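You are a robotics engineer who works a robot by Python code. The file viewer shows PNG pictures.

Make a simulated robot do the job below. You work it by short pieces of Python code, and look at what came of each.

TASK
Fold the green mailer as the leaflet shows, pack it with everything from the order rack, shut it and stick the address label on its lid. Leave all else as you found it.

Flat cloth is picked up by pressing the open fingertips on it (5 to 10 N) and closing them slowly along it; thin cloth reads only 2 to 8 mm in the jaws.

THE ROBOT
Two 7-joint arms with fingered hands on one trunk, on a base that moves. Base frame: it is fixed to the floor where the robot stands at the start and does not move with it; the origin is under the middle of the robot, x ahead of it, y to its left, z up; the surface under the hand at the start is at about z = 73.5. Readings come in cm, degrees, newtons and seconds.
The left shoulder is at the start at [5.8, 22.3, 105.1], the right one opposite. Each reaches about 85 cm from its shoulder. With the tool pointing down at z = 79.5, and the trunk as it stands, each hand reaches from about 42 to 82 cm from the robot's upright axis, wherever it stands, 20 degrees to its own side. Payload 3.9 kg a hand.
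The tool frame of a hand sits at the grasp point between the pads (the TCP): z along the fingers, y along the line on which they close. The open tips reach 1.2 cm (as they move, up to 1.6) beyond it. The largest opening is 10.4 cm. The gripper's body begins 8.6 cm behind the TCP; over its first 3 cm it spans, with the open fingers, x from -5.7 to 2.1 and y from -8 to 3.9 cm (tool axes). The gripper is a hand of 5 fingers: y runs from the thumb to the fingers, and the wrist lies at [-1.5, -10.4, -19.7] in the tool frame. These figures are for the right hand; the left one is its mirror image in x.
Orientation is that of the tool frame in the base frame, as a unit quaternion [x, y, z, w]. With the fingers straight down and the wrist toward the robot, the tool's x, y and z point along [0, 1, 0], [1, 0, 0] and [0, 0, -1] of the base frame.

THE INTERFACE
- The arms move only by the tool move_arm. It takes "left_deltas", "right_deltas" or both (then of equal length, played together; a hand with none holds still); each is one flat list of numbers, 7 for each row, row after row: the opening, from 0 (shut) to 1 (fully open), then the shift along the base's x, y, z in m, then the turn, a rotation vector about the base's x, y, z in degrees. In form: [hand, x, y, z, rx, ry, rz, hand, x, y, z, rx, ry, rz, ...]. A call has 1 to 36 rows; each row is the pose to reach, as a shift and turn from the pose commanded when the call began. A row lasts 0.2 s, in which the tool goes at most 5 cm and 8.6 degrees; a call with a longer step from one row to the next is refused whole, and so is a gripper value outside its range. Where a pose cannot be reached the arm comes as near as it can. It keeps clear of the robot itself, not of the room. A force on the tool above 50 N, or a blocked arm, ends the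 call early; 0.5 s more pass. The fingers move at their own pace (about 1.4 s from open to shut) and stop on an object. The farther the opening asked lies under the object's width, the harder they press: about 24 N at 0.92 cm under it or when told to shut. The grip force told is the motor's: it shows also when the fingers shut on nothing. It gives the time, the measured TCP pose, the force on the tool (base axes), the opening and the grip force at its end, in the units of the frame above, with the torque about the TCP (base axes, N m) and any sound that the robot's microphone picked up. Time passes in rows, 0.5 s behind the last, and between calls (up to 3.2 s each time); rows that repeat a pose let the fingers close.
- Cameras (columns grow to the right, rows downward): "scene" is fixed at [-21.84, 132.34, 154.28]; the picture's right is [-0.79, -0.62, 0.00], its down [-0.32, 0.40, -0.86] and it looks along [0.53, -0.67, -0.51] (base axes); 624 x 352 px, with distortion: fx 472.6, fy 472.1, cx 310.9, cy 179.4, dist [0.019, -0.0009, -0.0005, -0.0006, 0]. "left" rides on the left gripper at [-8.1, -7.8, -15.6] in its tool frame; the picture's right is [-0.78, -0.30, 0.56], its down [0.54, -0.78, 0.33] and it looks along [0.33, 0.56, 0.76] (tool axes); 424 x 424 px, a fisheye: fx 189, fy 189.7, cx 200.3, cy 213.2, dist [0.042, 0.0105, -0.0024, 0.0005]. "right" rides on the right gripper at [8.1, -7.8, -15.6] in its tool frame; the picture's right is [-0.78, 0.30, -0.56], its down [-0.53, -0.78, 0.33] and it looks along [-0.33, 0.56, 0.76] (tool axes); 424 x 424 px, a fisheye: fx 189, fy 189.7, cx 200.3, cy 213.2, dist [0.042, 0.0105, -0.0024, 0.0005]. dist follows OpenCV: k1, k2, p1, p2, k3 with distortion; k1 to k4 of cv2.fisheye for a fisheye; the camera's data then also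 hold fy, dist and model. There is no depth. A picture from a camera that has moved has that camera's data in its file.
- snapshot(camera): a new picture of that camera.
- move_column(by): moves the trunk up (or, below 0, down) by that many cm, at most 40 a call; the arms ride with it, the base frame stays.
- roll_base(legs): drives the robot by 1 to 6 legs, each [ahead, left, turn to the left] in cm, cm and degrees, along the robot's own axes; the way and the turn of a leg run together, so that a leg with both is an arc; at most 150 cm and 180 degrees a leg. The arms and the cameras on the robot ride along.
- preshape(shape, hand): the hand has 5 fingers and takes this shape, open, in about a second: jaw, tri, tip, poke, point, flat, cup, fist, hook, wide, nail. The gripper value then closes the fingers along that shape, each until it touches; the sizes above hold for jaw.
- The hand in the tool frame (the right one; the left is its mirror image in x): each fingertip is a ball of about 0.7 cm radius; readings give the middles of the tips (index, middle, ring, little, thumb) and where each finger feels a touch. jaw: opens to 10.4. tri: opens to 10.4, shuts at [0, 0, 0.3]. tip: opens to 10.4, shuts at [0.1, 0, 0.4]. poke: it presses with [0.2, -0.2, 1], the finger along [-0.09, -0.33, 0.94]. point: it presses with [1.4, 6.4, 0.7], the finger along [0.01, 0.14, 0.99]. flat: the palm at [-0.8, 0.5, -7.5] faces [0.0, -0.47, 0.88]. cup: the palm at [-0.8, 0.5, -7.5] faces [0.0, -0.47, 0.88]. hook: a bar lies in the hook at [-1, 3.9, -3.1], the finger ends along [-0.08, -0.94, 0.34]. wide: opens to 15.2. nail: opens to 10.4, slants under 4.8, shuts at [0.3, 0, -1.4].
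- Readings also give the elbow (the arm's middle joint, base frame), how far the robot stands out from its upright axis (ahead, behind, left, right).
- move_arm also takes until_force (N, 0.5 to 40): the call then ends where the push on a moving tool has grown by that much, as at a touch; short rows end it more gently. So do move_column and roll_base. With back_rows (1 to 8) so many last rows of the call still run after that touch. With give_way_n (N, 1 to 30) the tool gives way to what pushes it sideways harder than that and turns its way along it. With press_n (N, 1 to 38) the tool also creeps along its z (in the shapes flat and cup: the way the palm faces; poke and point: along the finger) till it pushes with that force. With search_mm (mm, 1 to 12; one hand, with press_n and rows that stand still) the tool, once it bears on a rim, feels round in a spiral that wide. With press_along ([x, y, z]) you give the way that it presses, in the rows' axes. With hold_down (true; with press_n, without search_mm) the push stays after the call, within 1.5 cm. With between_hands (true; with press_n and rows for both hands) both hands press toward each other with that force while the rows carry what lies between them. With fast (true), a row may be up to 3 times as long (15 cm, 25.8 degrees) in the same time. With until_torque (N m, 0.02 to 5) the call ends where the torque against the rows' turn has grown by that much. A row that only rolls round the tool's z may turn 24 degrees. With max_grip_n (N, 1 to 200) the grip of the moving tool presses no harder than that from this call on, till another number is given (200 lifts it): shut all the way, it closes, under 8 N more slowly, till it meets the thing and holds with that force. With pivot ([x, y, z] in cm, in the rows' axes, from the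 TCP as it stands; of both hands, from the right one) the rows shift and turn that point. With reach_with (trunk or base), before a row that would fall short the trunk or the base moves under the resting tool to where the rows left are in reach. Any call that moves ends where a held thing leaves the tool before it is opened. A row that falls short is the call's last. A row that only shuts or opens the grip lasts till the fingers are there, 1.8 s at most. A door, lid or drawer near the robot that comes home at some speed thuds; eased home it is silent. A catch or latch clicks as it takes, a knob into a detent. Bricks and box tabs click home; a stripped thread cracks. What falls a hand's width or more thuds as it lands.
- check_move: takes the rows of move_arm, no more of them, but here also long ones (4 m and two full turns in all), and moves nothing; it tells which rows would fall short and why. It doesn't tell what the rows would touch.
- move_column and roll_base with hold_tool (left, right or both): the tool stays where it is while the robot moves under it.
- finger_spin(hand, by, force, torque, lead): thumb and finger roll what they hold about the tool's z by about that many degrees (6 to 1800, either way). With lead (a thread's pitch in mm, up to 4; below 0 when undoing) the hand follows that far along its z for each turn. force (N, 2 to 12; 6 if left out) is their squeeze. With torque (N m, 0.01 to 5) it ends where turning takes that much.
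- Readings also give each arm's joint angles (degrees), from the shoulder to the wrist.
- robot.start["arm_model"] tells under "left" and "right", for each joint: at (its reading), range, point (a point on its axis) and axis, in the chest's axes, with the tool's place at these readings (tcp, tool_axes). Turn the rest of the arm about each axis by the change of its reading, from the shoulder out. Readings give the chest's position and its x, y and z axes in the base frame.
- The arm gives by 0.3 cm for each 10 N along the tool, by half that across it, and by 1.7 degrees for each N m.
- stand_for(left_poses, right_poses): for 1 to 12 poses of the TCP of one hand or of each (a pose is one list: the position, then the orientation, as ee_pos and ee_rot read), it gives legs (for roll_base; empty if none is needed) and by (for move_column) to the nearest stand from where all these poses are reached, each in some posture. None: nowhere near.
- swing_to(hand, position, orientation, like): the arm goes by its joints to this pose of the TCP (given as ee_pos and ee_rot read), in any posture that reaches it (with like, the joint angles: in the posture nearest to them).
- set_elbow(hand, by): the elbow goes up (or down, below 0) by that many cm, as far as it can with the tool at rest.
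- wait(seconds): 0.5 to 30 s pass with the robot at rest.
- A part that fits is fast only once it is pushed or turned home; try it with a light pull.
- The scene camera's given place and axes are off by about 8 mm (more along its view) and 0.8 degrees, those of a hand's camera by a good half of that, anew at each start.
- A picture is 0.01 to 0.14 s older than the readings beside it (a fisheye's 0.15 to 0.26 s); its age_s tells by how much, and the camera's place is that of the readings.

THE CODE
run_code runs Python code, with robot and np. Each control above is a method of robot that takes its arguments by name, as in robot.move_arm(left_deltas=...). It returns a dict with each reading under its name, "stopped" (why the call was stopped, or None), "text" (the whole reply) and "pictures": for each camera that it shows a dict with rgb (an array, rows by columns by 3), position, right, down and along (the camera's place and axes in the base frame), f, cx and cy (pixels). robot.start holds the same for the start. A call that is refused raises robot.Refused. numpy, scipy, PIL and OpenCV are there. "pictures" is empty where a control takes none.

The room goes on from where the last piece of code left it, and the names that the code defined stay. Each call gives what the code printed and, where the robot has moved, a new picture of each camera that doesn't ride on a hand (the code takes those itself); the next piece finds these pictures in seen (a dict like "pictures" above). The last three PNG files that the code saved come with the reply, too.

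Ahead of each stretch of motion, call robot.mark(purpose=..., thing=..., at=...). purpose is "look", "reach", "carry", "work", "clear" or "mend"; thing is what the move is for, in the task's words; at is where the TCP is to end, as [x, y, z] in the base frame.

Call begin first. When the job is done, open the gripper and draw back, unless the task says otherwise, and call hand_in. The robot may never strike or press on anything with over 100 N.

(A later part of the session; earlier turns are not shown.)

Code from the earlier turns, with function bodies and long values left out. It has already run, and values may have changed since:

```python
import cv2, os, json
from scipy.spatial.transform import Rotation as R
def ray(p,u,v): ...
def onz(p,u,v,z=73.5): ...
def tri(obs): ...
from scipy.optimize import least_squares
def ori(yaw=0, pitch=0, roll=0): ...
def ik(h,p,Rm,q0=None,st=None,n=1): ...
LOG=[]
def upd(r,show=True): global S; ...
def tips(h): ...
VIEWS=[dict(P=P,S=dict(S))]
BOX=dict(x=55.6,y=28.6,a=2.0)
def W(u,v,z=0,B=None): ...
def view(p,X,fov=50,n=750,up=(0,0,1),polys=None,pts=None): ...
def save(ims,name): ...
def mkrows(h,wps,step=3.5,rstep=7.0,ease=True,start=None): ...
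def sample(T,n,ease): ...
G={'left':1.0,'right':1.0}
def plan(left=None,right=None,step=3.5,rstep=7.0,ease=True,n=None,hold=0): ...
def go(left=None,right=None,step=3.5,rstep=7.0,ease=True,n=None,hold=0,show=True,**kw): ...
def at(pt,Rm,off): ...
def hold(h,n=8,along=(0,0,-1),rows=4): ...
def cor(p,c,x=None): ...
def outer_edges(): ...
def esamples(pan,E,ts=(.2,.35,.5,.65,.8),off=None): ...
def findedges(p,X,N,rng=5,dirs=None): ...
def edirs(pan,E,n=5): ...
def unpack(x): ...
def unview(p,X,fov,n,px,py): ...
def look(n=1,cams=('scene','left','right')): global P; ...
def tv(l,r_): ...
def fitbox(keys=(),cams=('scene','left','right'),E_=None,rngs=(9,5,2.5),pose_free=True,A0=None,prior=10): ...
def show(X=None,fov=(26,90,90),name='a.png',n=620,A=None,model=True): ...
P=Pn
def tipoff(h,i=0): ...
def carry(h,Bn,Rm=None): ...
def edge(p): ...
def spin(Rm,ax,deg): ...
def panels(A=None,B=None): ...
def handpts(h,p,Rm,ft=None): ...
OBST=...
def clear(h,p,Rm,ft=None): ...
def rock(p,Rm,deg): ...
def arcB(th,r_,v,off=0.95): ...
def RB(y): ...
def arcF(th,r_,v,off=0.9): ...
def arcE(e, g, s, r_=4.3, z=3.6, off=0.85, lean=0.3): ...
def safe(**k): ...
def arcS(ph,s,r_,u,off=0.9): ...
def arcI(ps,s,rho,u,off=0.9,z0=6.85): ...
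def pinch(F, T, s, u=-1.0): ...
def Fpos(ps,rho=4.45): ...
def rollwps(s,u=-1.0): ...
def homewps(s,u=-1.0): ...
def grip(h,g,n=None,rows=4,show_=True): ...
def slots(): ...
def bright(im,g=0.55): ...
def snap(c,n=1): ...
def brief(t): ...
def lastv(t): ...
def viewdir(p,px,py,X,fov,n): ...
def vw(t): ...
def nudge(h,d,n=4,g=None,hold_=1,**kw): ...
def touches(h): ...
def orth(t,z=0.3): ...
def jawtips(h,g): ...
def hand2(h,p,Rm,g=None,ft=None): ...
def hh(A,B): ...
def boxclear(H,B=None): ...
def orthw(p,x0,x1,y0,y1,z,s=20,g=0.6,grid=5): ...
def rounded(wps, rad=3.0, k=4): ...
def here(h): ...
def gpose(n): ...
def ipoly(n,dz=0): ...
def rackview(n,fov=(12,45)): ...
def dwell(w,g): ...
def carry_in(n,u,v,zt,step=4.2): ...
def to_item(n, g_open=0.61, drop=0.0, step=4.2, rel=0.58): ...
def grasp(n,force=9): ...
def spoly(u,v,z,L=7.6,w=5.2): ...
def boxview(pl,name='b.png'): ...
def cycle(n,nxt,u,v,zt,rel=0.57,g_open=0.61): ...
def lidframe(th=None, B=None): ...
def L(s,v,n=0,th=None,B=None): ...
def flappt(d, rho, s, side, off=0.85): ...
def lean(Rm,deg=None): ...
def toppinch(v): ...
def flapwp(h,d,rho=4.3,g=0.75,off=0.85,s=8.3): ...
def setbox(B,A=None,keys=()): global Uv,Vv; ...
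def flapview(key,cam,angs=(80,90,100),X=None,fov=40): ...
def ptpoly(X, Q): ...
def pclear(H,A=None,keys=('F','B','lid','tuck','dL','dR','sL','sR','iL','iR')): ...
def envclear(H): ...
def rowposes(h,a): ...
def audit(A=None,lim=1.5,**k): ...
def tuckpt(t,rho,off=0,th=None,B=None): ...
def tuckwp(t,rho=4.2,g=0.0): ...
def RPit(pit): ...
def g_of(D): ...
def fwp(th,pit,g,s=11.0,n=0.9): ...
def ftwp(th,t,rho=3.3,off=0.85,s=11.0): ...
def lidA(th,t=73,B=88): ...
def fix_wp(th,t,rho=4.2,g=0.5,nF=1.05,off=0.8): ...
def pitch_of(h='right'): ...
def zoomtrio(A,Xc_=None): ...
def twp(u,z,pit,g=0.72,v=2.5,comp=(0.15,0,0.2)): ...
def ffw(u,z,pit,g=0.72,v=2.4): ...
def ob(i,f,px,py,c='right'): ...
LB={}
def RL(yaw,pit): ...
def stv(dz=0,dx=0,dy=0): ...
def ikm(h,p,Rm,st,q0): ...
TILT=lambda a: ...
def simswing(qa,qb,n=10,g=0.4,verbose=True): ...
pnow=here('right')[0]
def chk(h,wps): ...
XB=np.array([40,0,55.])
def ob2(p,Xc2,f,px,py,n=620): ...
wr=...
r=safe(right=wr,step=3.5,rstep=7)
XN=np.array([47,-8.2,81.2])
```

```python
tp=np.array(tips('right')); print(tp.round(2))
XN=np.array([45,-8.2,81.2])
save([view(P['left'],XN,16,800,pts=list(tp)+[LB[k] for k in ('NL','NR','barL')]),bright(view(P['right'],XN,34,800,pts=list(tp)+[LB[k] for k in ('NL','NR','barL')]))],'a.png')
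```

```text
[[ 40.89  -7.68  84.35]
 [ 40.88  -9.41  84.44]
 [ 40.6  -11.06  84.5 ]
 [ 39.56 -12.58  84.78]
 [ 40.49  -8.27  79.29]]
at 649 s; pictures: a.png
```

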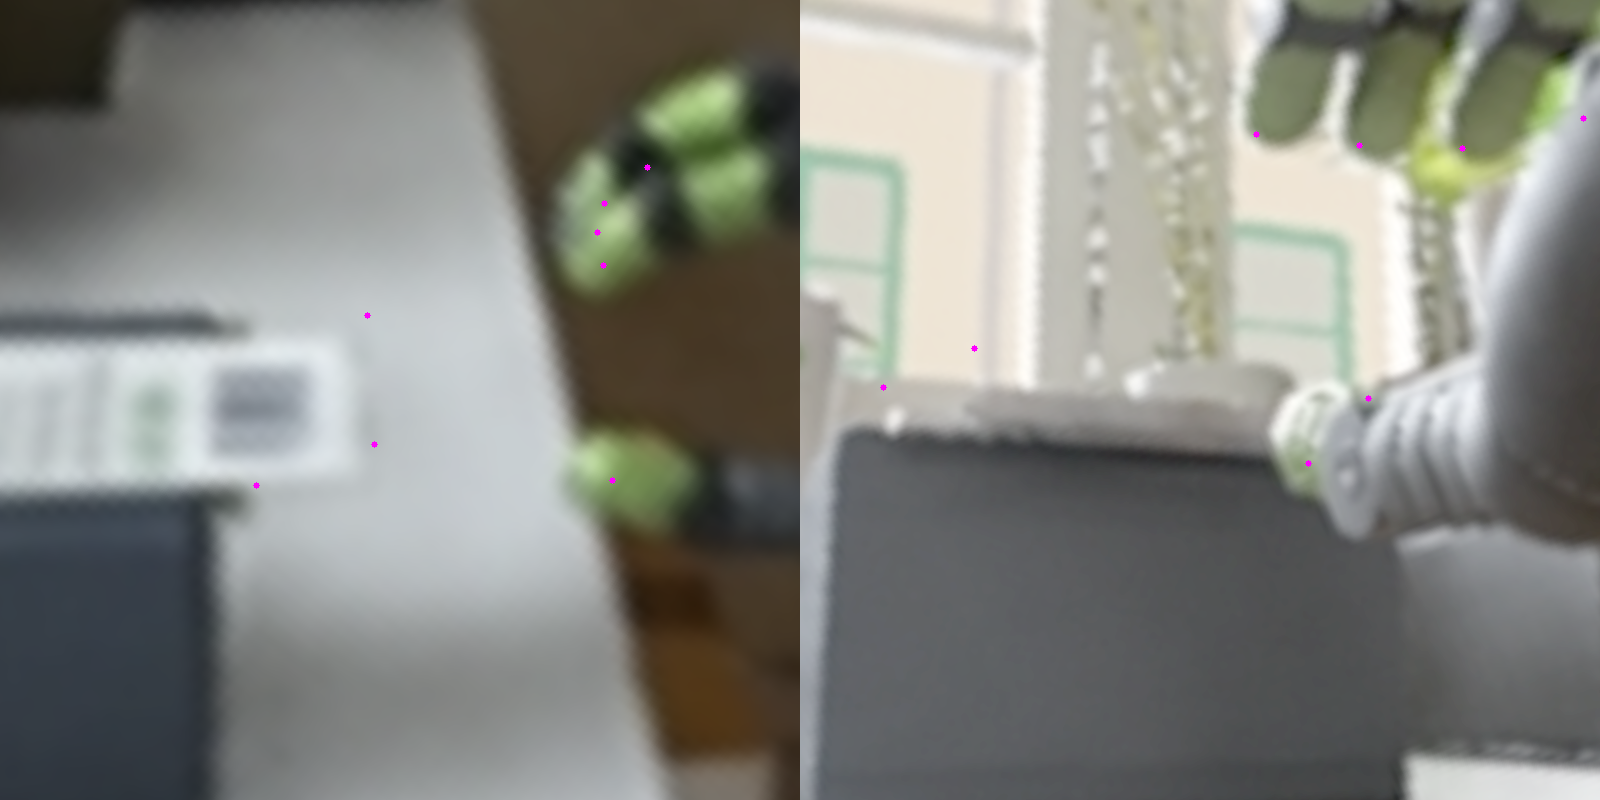

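```python
for dxl,dyl,dxr,dyr in ((0,0,0,0),(5,6,-25,22)):
    oNL=ob2(P['left'],XN,16,360+dxl,482+dyl,800); oNR=ob2(P['left'],XN,16,350+dxl,340+dyl,800); oB=ob2(P['left'],XN,16,247+dxl,507+dyl,800)
    Xk,e=tri([oNL,ob2(P['right'],XN,34,168+dxr,388+dyr,800)]); print('NL',Xk.round(2),np.round(e,2))
    print(' NR',np.round(onz(*oNR,Xk[2]),2),'bar',np.round(onz(*oB,Xk[2]-0.1),2))
for z_ in (80.5,80.75,81,81.25): print(z_,np.round(onz(*oNL,z_),2),np.round(onz(*oNR,z_),2))
# dispenser near-left vertical edge: bottom on the table and top
XN2=np.array([47,-8.2,81.2])
b_=onz(*ob2(P['left'],XN2,26,886-620,524),73.55); print('bottom',np.round(b_,2))
o_=ob2(P['left'],XN2,26,886-620,362); w_=ray(*o_); t_=(b_[1]-o_[0]['position'][1])/w_[1]; print('top',np.round(o_[0]['position']+t_*w_,2))
b2=onz(*ob2(P['right'],XN2,50,1378-1240,515),73.55); print('right cam bottom',np.round(b2,2))
o_=ob2(P['right'],XN2,50,1385-1240,312); w_=ray(*o_); t_=(b_[0]-o_[0]['position'][0])/w_[0]; print('top (right cam)',np.round(o_[0]['position']+t_*w_,2))
o_=ob2(P['right'],XN2,50,1378-1240,515); w_=ray(*o_); t_=(b_[0]-o_[0]['position'][0])/w_[0]; print('bottom (right cam)',np.round(o_[0]['position']+t_*w_,2))
```

```text
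NL [45.8  -4.24 81.22] [0.06 0.06]
 NR [ 46.04 -11.46  81.22] bar [47.99 -3.2  81.12]
NL [45.76 -3.93 81.  ] [0.16 0.16]
 NR [ 45.93 -11.65  81.  ] bar [47.9  -3.39 80.9 ]
80.5 [45.72 -5.36 80.5 ] [ 45.94 -12.88  80.5 ]
80.75 [45.72 -4.82 80.75] [ 45.94 -12.27  80.75]
81 [45.72 -4.29 81.  ] [ 45.93 -11.65  81.  ]
81.25 [45.72 -3.75 81.25] [ 45.93 -11.04  81.25]
bottom [48.72 -2.77 73.55]
top [48.63 -2.77 81.2 ]
right cam bottom [52.16 -2.69 73.55]
top (right cam) [48.72 -2.34 81.08]
bottom (right cam) [48.72 -2.47 73.85]
at 649 s; pictures: none, as the robot has not moved
```

```python
pg=np.array([46.62,-7.75,81.1]); Rg=ori(2,88.5)
wr=[(np.array([43.5,-7.8,81.15]),Rg,0.28),(pg,Rg,0.22)]
robot.mark(purpose='reach',thing='address label',at=[float(x) for x in pg])
r=safe(right=wr,step=1.5,rstep=4,until_force=5)
look(3)
tp=np.array(tips('right')); print(tp.round(2))
XN=np.array([46.5,-8.0,81.2])
save([view(P['left'],XN,14,800),bright(view(P['right'],XN,40,800))],'a.png')
```

```text
t 651.8 stopped: None
  left [53.54 37.95 89.14] F [-1.0, -0.5, 0.1] w 3.26 g 0.2 jaw q [113, 26, -129, 74, -22, 50, 102]
  right [46.4  -7.64 81.23] F [-1.0, 0.2, -0.4] w 2.35 g 0.0 jaw q [43, 59, -103, 86, -88, -101, 154]
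  extra {"right joints allow a turn about the tool's z of": [30.0, -130.0]}
[[ 46.76  -6.97  83.11]
 [ 46.93  -8.68  83.22]
 [ 46.57 -10.39  83.12]
 [ 45.44 -11.88  83.41]
 [ 46.63  -7.61  79.27]]
at 652 s; pictures: scene, a.png
```

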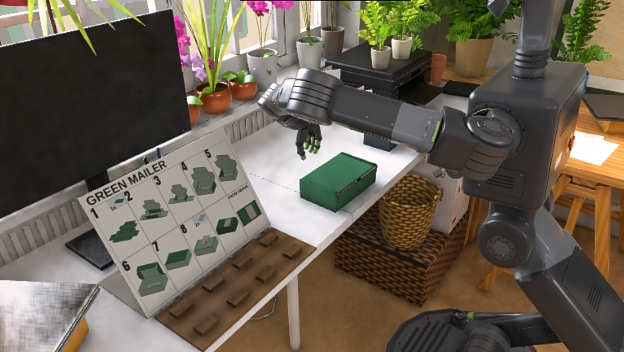

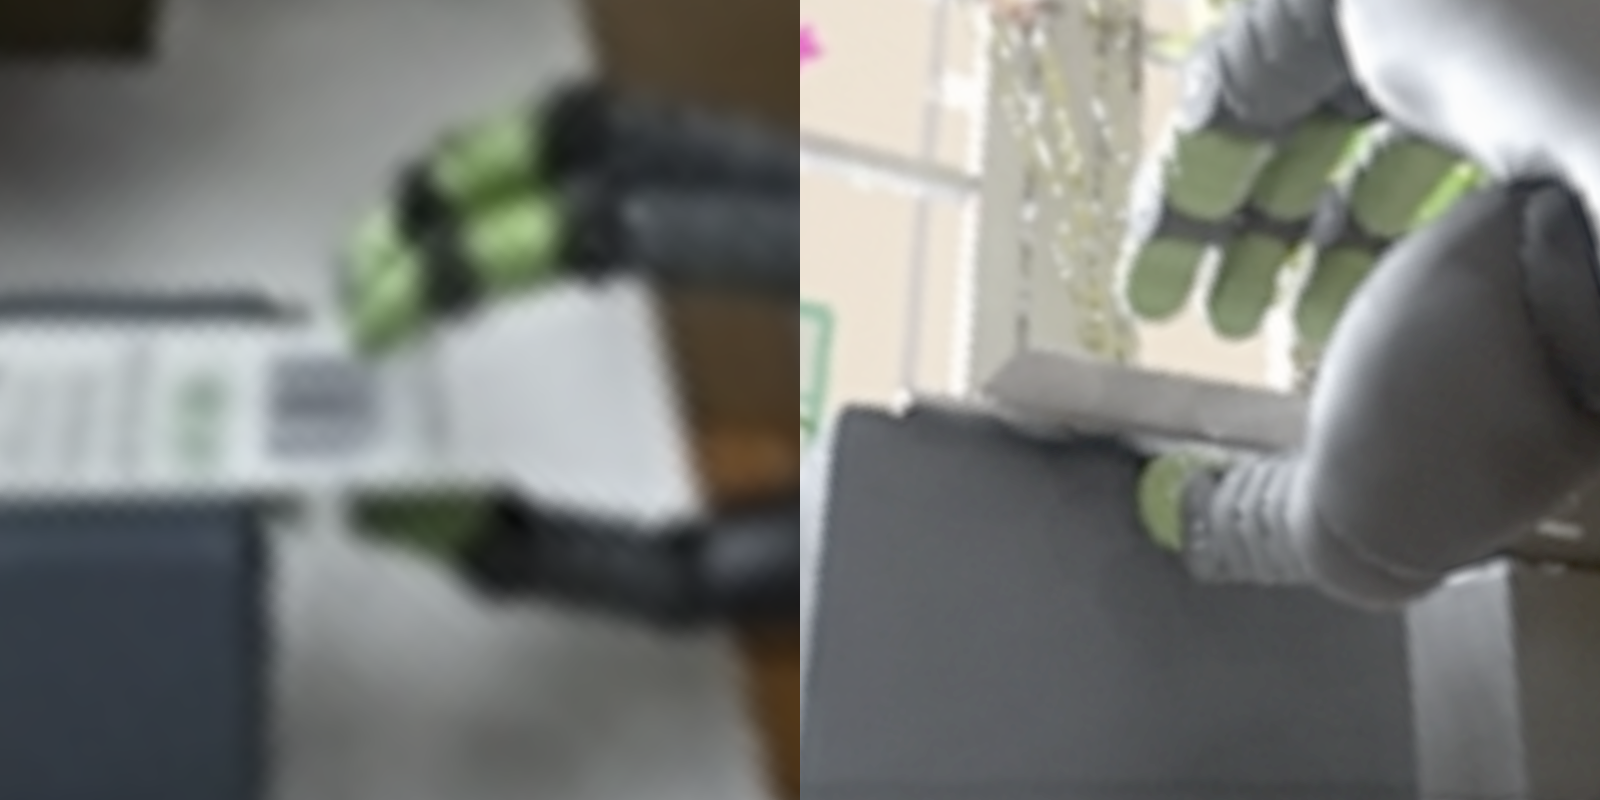

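```python
robot.mark(purpose='reach',thing='address label',at=[46.7,-7.65,81.15])
rows=[0.14,0.002,0,-0.0005,0,0,0, 0.05,0.003,0,-0.0008,0,0,0]+[0,0.003,0,-0.0008,0,0,0]*2
r=robot.move_arm(right_deltas=rows,max_grip_n=12); G['right']=0; upd(r); LOG.append(r['text'])
print(r['right_fingertips'])
look(3)
save([view(P['left'],XN+np.array([3,0,0]),22,800),bright(view(P['right'],XN,40,800))],'a.png')
```

```text
t 653.9 stopped: None
  left [53.53 37.95 89.14] F [-0.2, -0.5, 0.2] w 3.26 g 0.0 jaw q [113, 26, -129, 74, -22, 50, 102]
  right [46.67 -7.82 81.32] F [-0.1, 0.3, 0.5] w 0.02 g 11.9 jaw q [43, 59, -103, 85, -88, -101, 154]
  extra {'left_mean force': [-0.3, -0.13, -0.26], 'right_mean force': [0.04, -0.08, 0.56], 'right_touch': [[0.6, 0.11, 0.43], [-1.17, 0.03, 0.44], [-2.64, -0.13, -0.05], None, [-0.04, -0.02, 0.16]], "right joints allow a turn about the tool's z of": [30.0, -130.0]}
[[0.55, 0.51, 0.38], [-1.11, 0.47, 0.32], [-2.79, 0.35, 0.05], [-4.34, 0.44, -1.23], [0.0, -0.65, 0.26]]
at 654 s; pictures: scene, a.png
```

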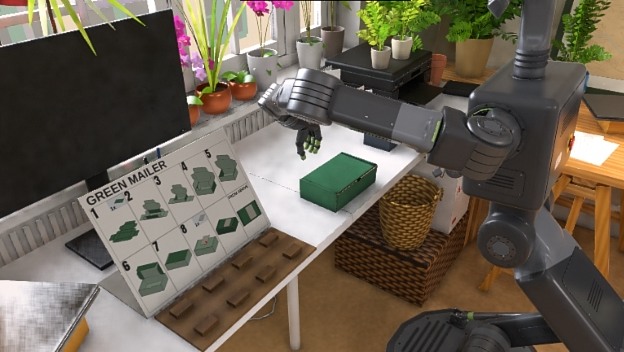

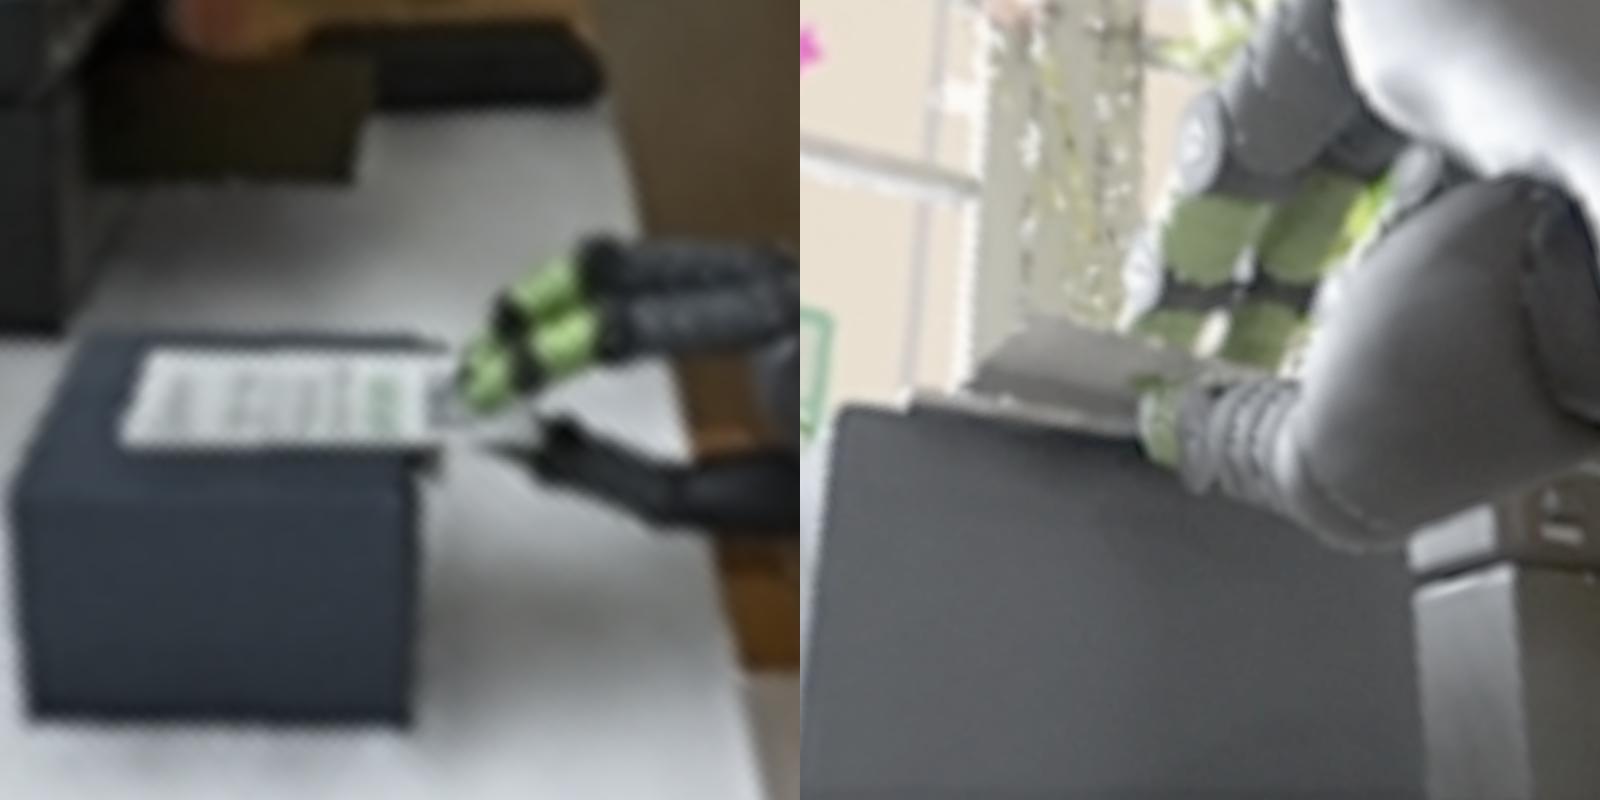

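```python
pq,Rq,_=here('right')
wr=[(pq+np.array([-0.6,0,1.8]),Rq,0),(pq+np.array([-1.5,0.6,4.8]),Rq,0)]
robot.mark(purpose='carry',thing='address label',at=[44.5,27.2,83.0])
r=safe(right=wr,step=1.2,rstep=4,until_force=7)
print(r['right_fingertips'],r['right_elbow'])
look(3)
XN=here('right')[0]+np.array([4,0,-0.5])
save([view(P['left'],XN,24,800),bright(view(P['right'],XN,45,800))],'a.png')
```

```text
t 656.3 stopped: None
  left [53.53 37.95 89.14] F [-0.9, -0.3, 0.4] w 3.26 g 0.2 jaw q [113, 26, -129, 74, -22, 50, 102]
  right [45.35 -7.09 85.9 ] F [0.0, -0.1, 0.3] w 0.02 g 12.0 jaw q [45, 66, -102, 98, -90, -98, 148]
  extra {'right_touch': [[0.63, 0.05, 0.42], [-1.18, -0.11, 0.3], [-2.69, -0.3, -0.05], None, [0.02, 0.0, 0.18]], "right joints allow a turn about the tool's z of": [40.0, -120.0]}
[[0.59, 0.57, 0.41], [-1.09, 0.5, 0.28], [-2.77, 0.38, -0.04], [-4.34, 0.44, -1.23], [0.0, -0.65, 0.26]] [13.56, -23.69, 100.3]
at 656 s; pictures: scene, a.png
```

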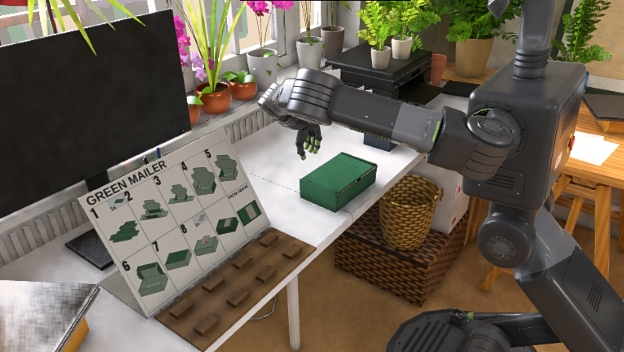

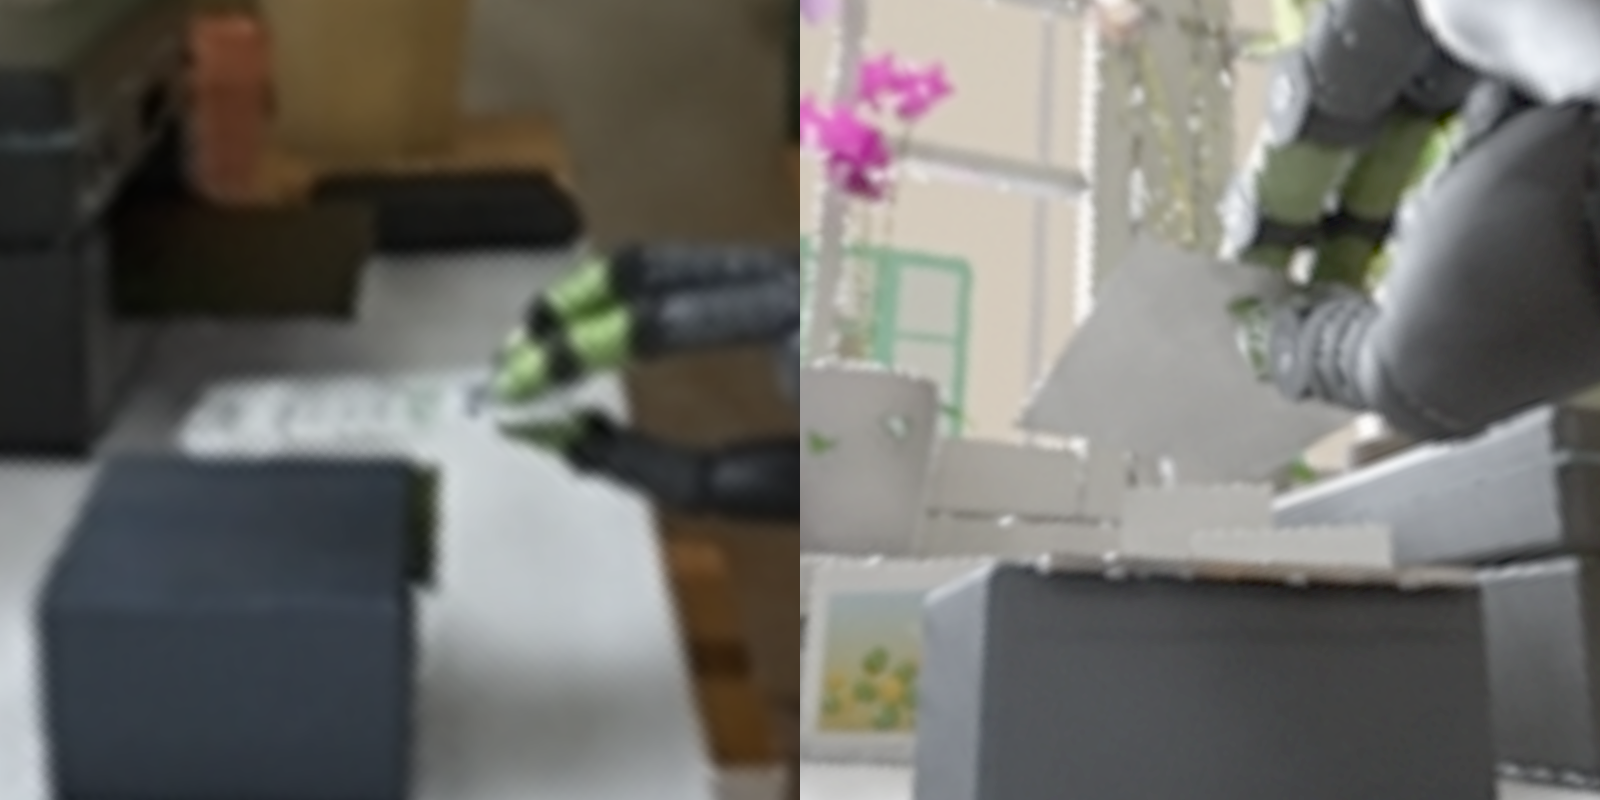

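```python
LWd,LLn=7.6,11.4
def labcorners(c,Rl):   # label frame: x along (far +), y left, z up
    return {k:c+Rl@np.array(v) for k,v in dict(FL=(LLn/2,LWd/2,0),FR=(LLn/2,-LWd/2,0),NR=(-LLn/2,-LWd/2,0),NL=(-LLn/2,LWd/2,0)).items()}
pq,Rq,_=here('right')
obsL=[('NL',ob2(P['right'],XN,45,343-17,238+15,800),1.0),('FL',ob2(P['right'],XN,45,217-17,427+15,800),1.0),('FR',ob2(P['right'],XN,45,455-17,490+15,800),1.0),
      ('FL',ob2(P['left'],XN,24,178+3,449+4,800),1.0),('FR',ob2(P['left'],XN,24,205+3,382+4,800),1.0)]
pinch=pq+Rq@np.array([0,-0.05,0.3])
def fitlab(obsL,c0,rv0,prior=None):
    def res(x):
        Rl=R.from_rotvec(np.radians(x[3:])).as_matrix(); C=labcorners(x[:3],Rl); out=[]
        for k,(p,u,v),w in obsL: out+=list(np.cross(C[k]-p['position'],ray(p,u,v))*w)
        if prior: out+=prior(x,Rl)
        return out
    rr=least_squares(res,np.r_[c0,rv0]); return rr.x[:3],R.from_rotvec(np.radians(rr.x[3:])).as_matrix(),rr
cL,RLb,rr=fitlab(obsL,pq+[4.8,0,-0.5],[5,5,2],prior=lambda x,Rl:[3*(pinch-x[:3])@Rl[:,2]])
print(cL.round(2),rr.x[3:].round(1),np.abs(rr.fun).max().round(2)); print({k:v.round(2) for k,v in labcorners(cL,RLb).items()})
print('pinch in label',(RLb.T@(pinch-cL)).round(2))
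cT=Rq.T@(cL-pq); RT=Rq.T@RLb; print(cT.round(2),RT.round(3))
save([view(P['left'],XN,24,800,polys={'l':np.array(list(labcorners(cL,RLb).values()))}),bright(view(P['right'],XN,45,800,polys={'l':np.array(list(labcorners(cL,RLb).values()))}))],'a.png')
```

```text
[49.92 -7.33 85.33] [7.1 6.2 3. ] 0.19
{'FL': array([55.41, -3.23, 85.2 ]), 'FR': array([ 55.76, -10.76,  84.25]), 'NR': array([ 44.44, -11.44,  85.45]), 'NL': array([44.09, -3.91, 86.4 ])}
pinch in label [-4.28  0.51  0.  ]
[-0.4  -0.45  4.58] [[ 0.03  0.99 -0.13]
 [-0.08  0.13  0.99]
 [ 1.   -0.01  0.08]]
at 656 s; pictures: a.png
```

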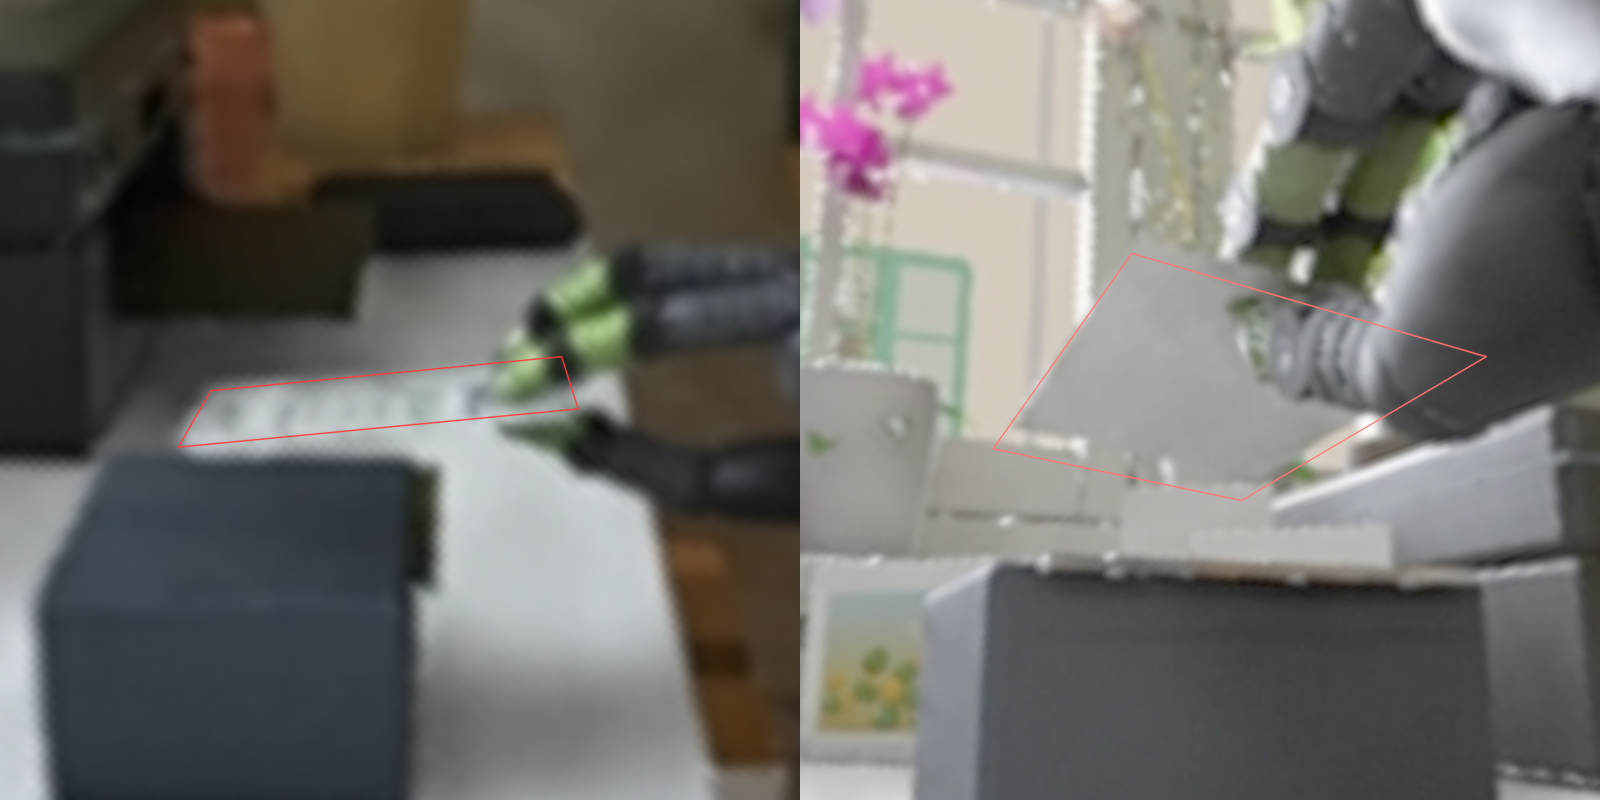

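```python
ZLID=6.72
def labpose(uf=5.9,v=-1.8,h=0.0,al=14):
    RLt=R.from_euler('z',BOX['a'],degrees=True).as_matrix()@TILT(al)
    c=W(uf,v,ZLID+h)-RLt@np.array([LLn/2,0,0]); Rm=RLt@RT.T
    return (c-Rm@cT,Rm,0)
hov=labpose(h=2.0); fin=labpose()
print(hov[0].round(2),fin[0].round(2),np.degrees(R.from_matrix(hov[1]@Rq.T).as_rotvec()).round(1))
mid=(np.array([44.8,10,87.0]),(R.from_rotvec(R.from_matrix(hov[1]@Rq.T).as_rotvec()*0.5).as_matrix()@Rq),0)
wr=rounded([here('right'),mid,(hov[0]+np.array([0,-4,1.2]),hov[1],0),hov],[5,2])
audit(right=wr,step=3.2,rstep=6,lim=2.5)
print(chk('right',[mid,hov,fin,(fin[0]+np.array([-5,0,1.3]),fin[1],0.12),(fin[0]+np.array([-7,-12,3]),fin[1],0.3)]))
print(ik('right',fin[0],fin[1]))
print('final clearance',pclear(hand2('right',*fin),None))
```

```text
[45.11 27.68 84.73] [45.11 27.68 82.73] [-7.4  7.7 -1.9]
rows 12 every row is in reach right fingertips at the last pose, as now bent (base frame): [[45.6, 28.4, 85.3], [45.4, 26.6, 85.3], [45.0, 25.0, 85.5], [44.0, 23.5, 86.
  0 {'r:label': (1.9, 'td0.66')}
  8 {'r:F': (2.3, 'tp1')}
  9 {'r:F': (2.1, 'tp1')}
  10 {'r:F': (1.4, 'tp1'), 'r:lid': (2.3, 'tp1'), 'r:tuck': (2.3, 'tp1')}
  11 {'r:F': (1.0, 'tp1'), 'r:lid': (1.9, 'td0.33'), 'r:tuck': (1.9, 'td0.33')}
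every row is in reach
right fingertips at the last pose, as now bent (base frame): [[38.6, 16.4, 86.3], [38.4, 14.6, 86.3], [38.0, 13.0, 86.5], [37.0, 11.5, 87.0], [38.2, 15.6, 85.2]]
(array([  42.99,   19.03, -100.05,   93.51,  -80.83,  -94.75,   99.7 ]), 0.0007364894011824328)
final clearance {'F': (-0.5, 'td0.33'), 'B': (10.2, 'id1'), 'lid': (0.2, 'td0.33'), 'tuck': (0.2, 'td0.33'), 'dL': (10.0, 'id1'), 'dR': (5.4, 'ld1'), 'sL': (11.0, 'tp1'), 'sR': (6.0, 'ld1'), 'iL': (10.2, 'tp1'), 'iR': (5.4, 'ld1')}
at 656 s; pictures: scene
```

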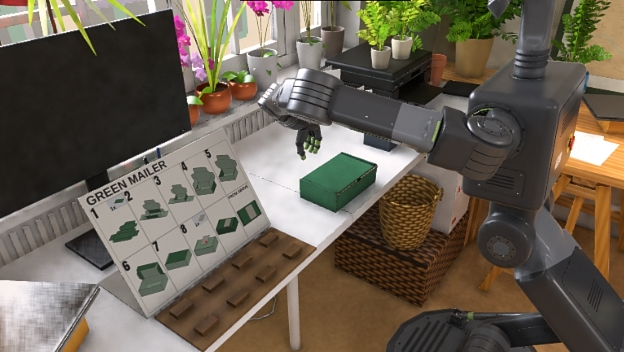

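```python
AL=17
hov=labpose(h=1.8,al=AL); fin=labpose(al=AL)
mid=(np.array([44.8,10,87.0]),(R.from_rotvec(R.from_matrix(hov[1]@Rq.T).as_rotvec()*0.5).as_matrix()@Rq),0)
wr=rounded([here('right'),mid,(hov[0]+np.array([0,-4,1.4]),hov[1],0),hov],[5,2])
print(pclear(hand2('right',*fin),None)['F'])
robot.mark(purpose='carry',thing='address label',at=[float(x) for x in fin[0]])
r=safe(right=wr,step=3.2,rstep=6)
print(r['right_fingertips'],r['right_elbow'])
look(4)
def labnow():
    p_,Rm_,_=here('right'); return labcorners(p_+Rm_@cT,Rm_@RT)
pol={'l':np.array(list(labnow().values())),'lid':panels()['lid'],'F':panels()['F']}
XN=W(0,-1.8,8)
save([view(P[c],XN,f,620,polys=pol) for c,f in zip(('scene','left','right'),(11,55,65))],'a.png')
save([view(P[c],XN,f,620) for c,f in zip(('scene','left','right'),(11,55,65))],'b.png')
```

```text
(0.1, 'td0.33')
t 659.8 stopped: None
  left [53.51 38.09 89.16] F [0.1, -0.2, -1.3] w 3.26 g 0.0 jaw q [112, 26, -129, 74, -22, 50, 102]
  right [45.08 27.53 85.32] F [0.0, -0.3, -0.1] w 0.02 g 11.8 jaw q [44, 22, -99, 102, -78, -94, 94]
  extra {'right_touch': [[0.62, 0.12, 0.35], [-1.01, -0.04, 0.27], [-2.62, -0.32, -0.08], None, [-0.1, 0.07, 0.23]], "right joints allow a turn about the tool's z of": [110.0, -210.0]}
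[[0.54, 0.5, 0.26], [-1.09, 0.5, 0.28], [-2.71, 0.39, 0.01], [-4.34, 0.44, -1.23], [0.0, -0.65, 0.26]] [23.59, -4.06, 87.63]
at 660 s; pictures: scene, a.png, b.png
```

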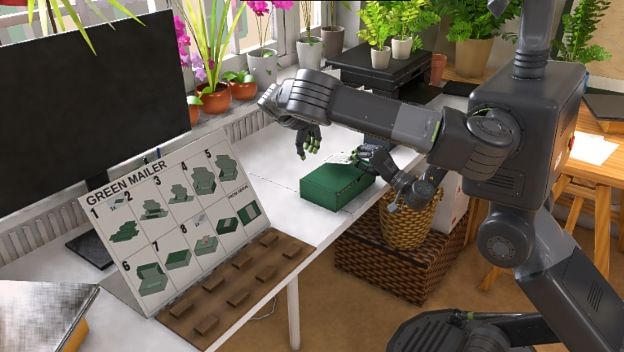

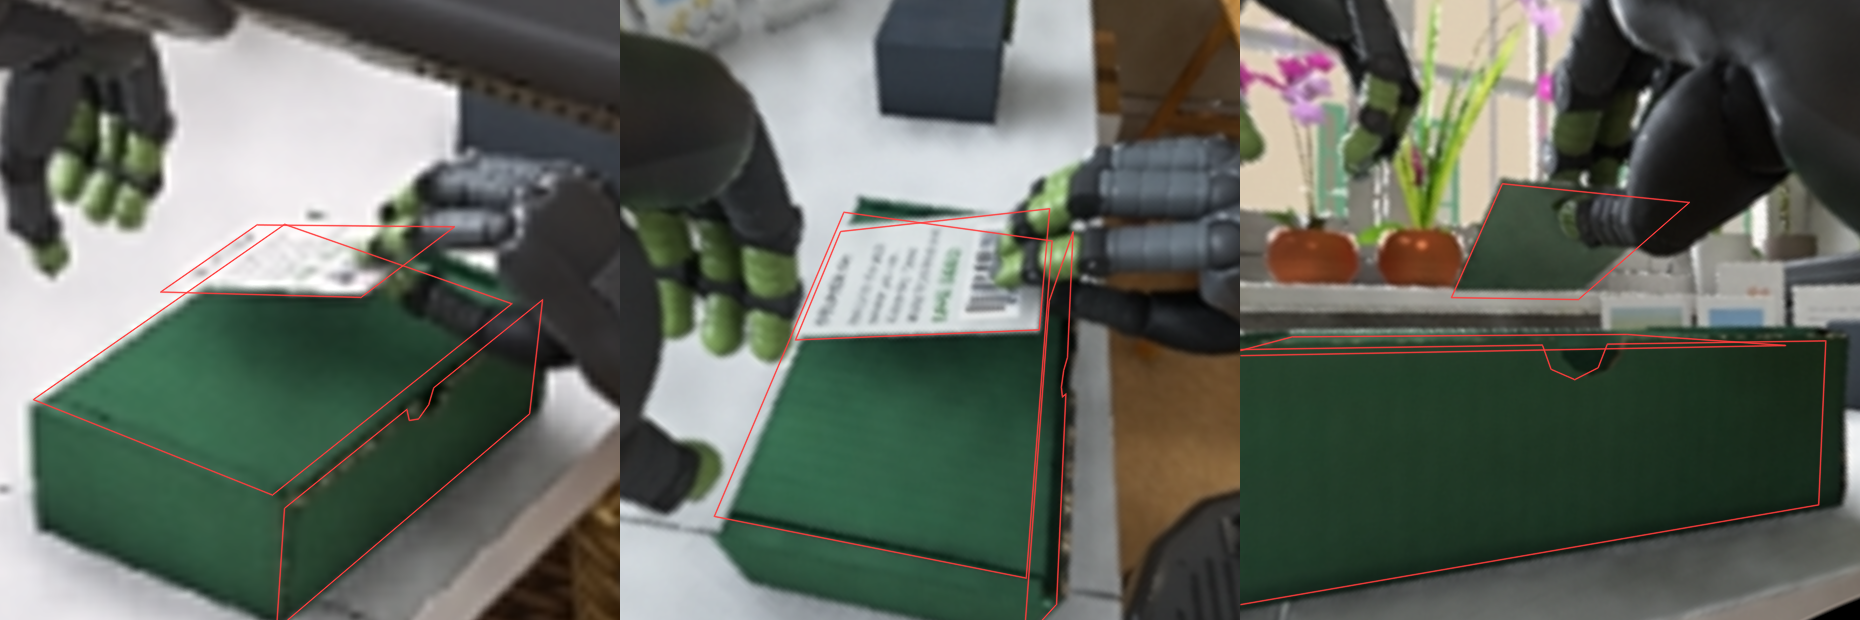

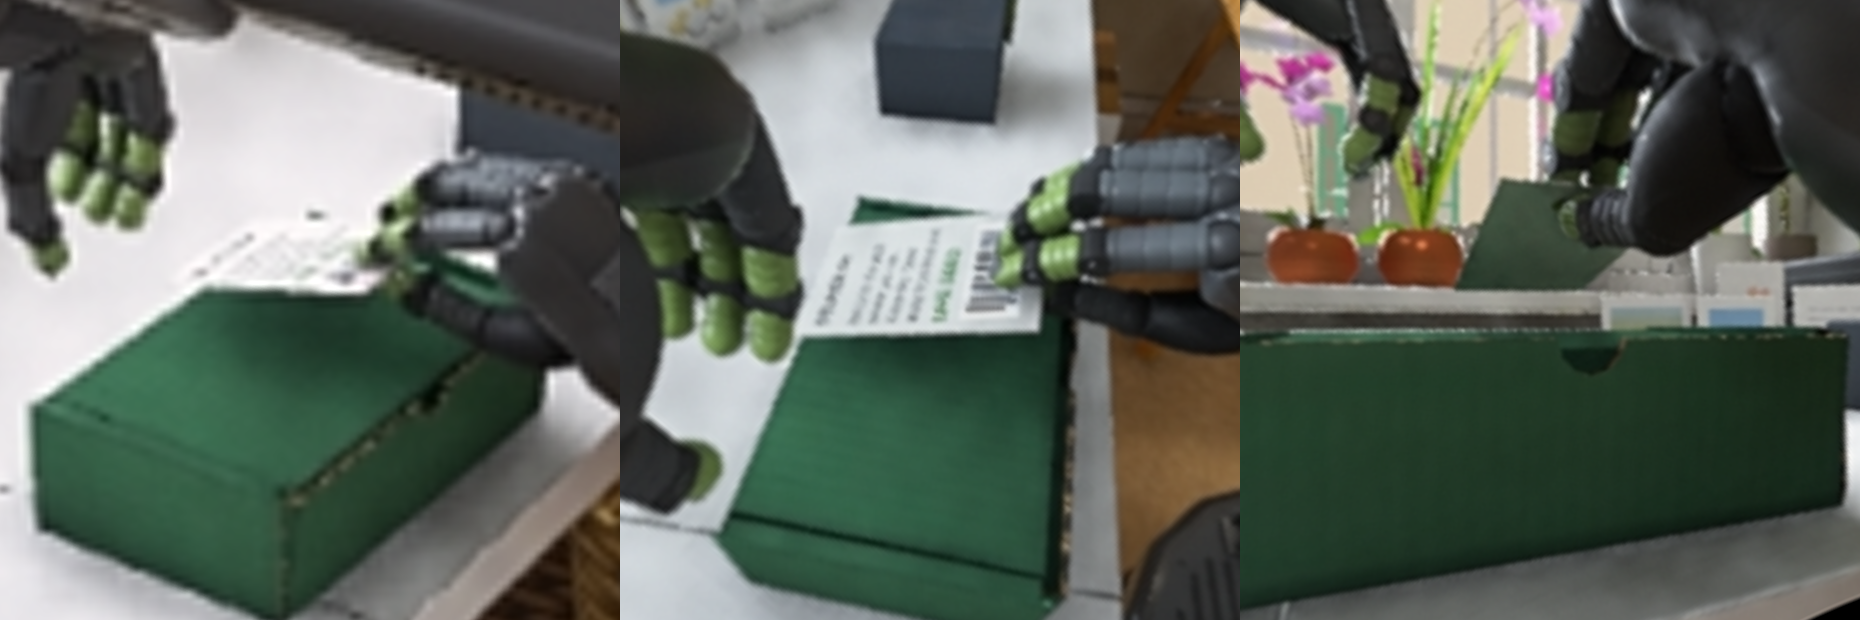

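```python
XN=W(0,0,7.5)
def gridim(im,step=100):
    im=im.copy()
    for k in range(0,im.shape[0],step):
        for j in range(0,im.shape[1],step): cv2.drawMarker(im,(j,k),(255,255,0),cv2.MARKER_CROSS,6,1)
    return im
save([gridim(bright(view(P['left'],XN,52,1100)))],'a.png')
save([gridim(bright(view(P['right'],XN,56,1100)))],'b.png')
ps=cor(snap('scene',10),'scene')
save([gridim(view(ps,XN,12,1100))],'c.png')
```

```text
at 660 s; pictures: a.png, b.png, c.png
```

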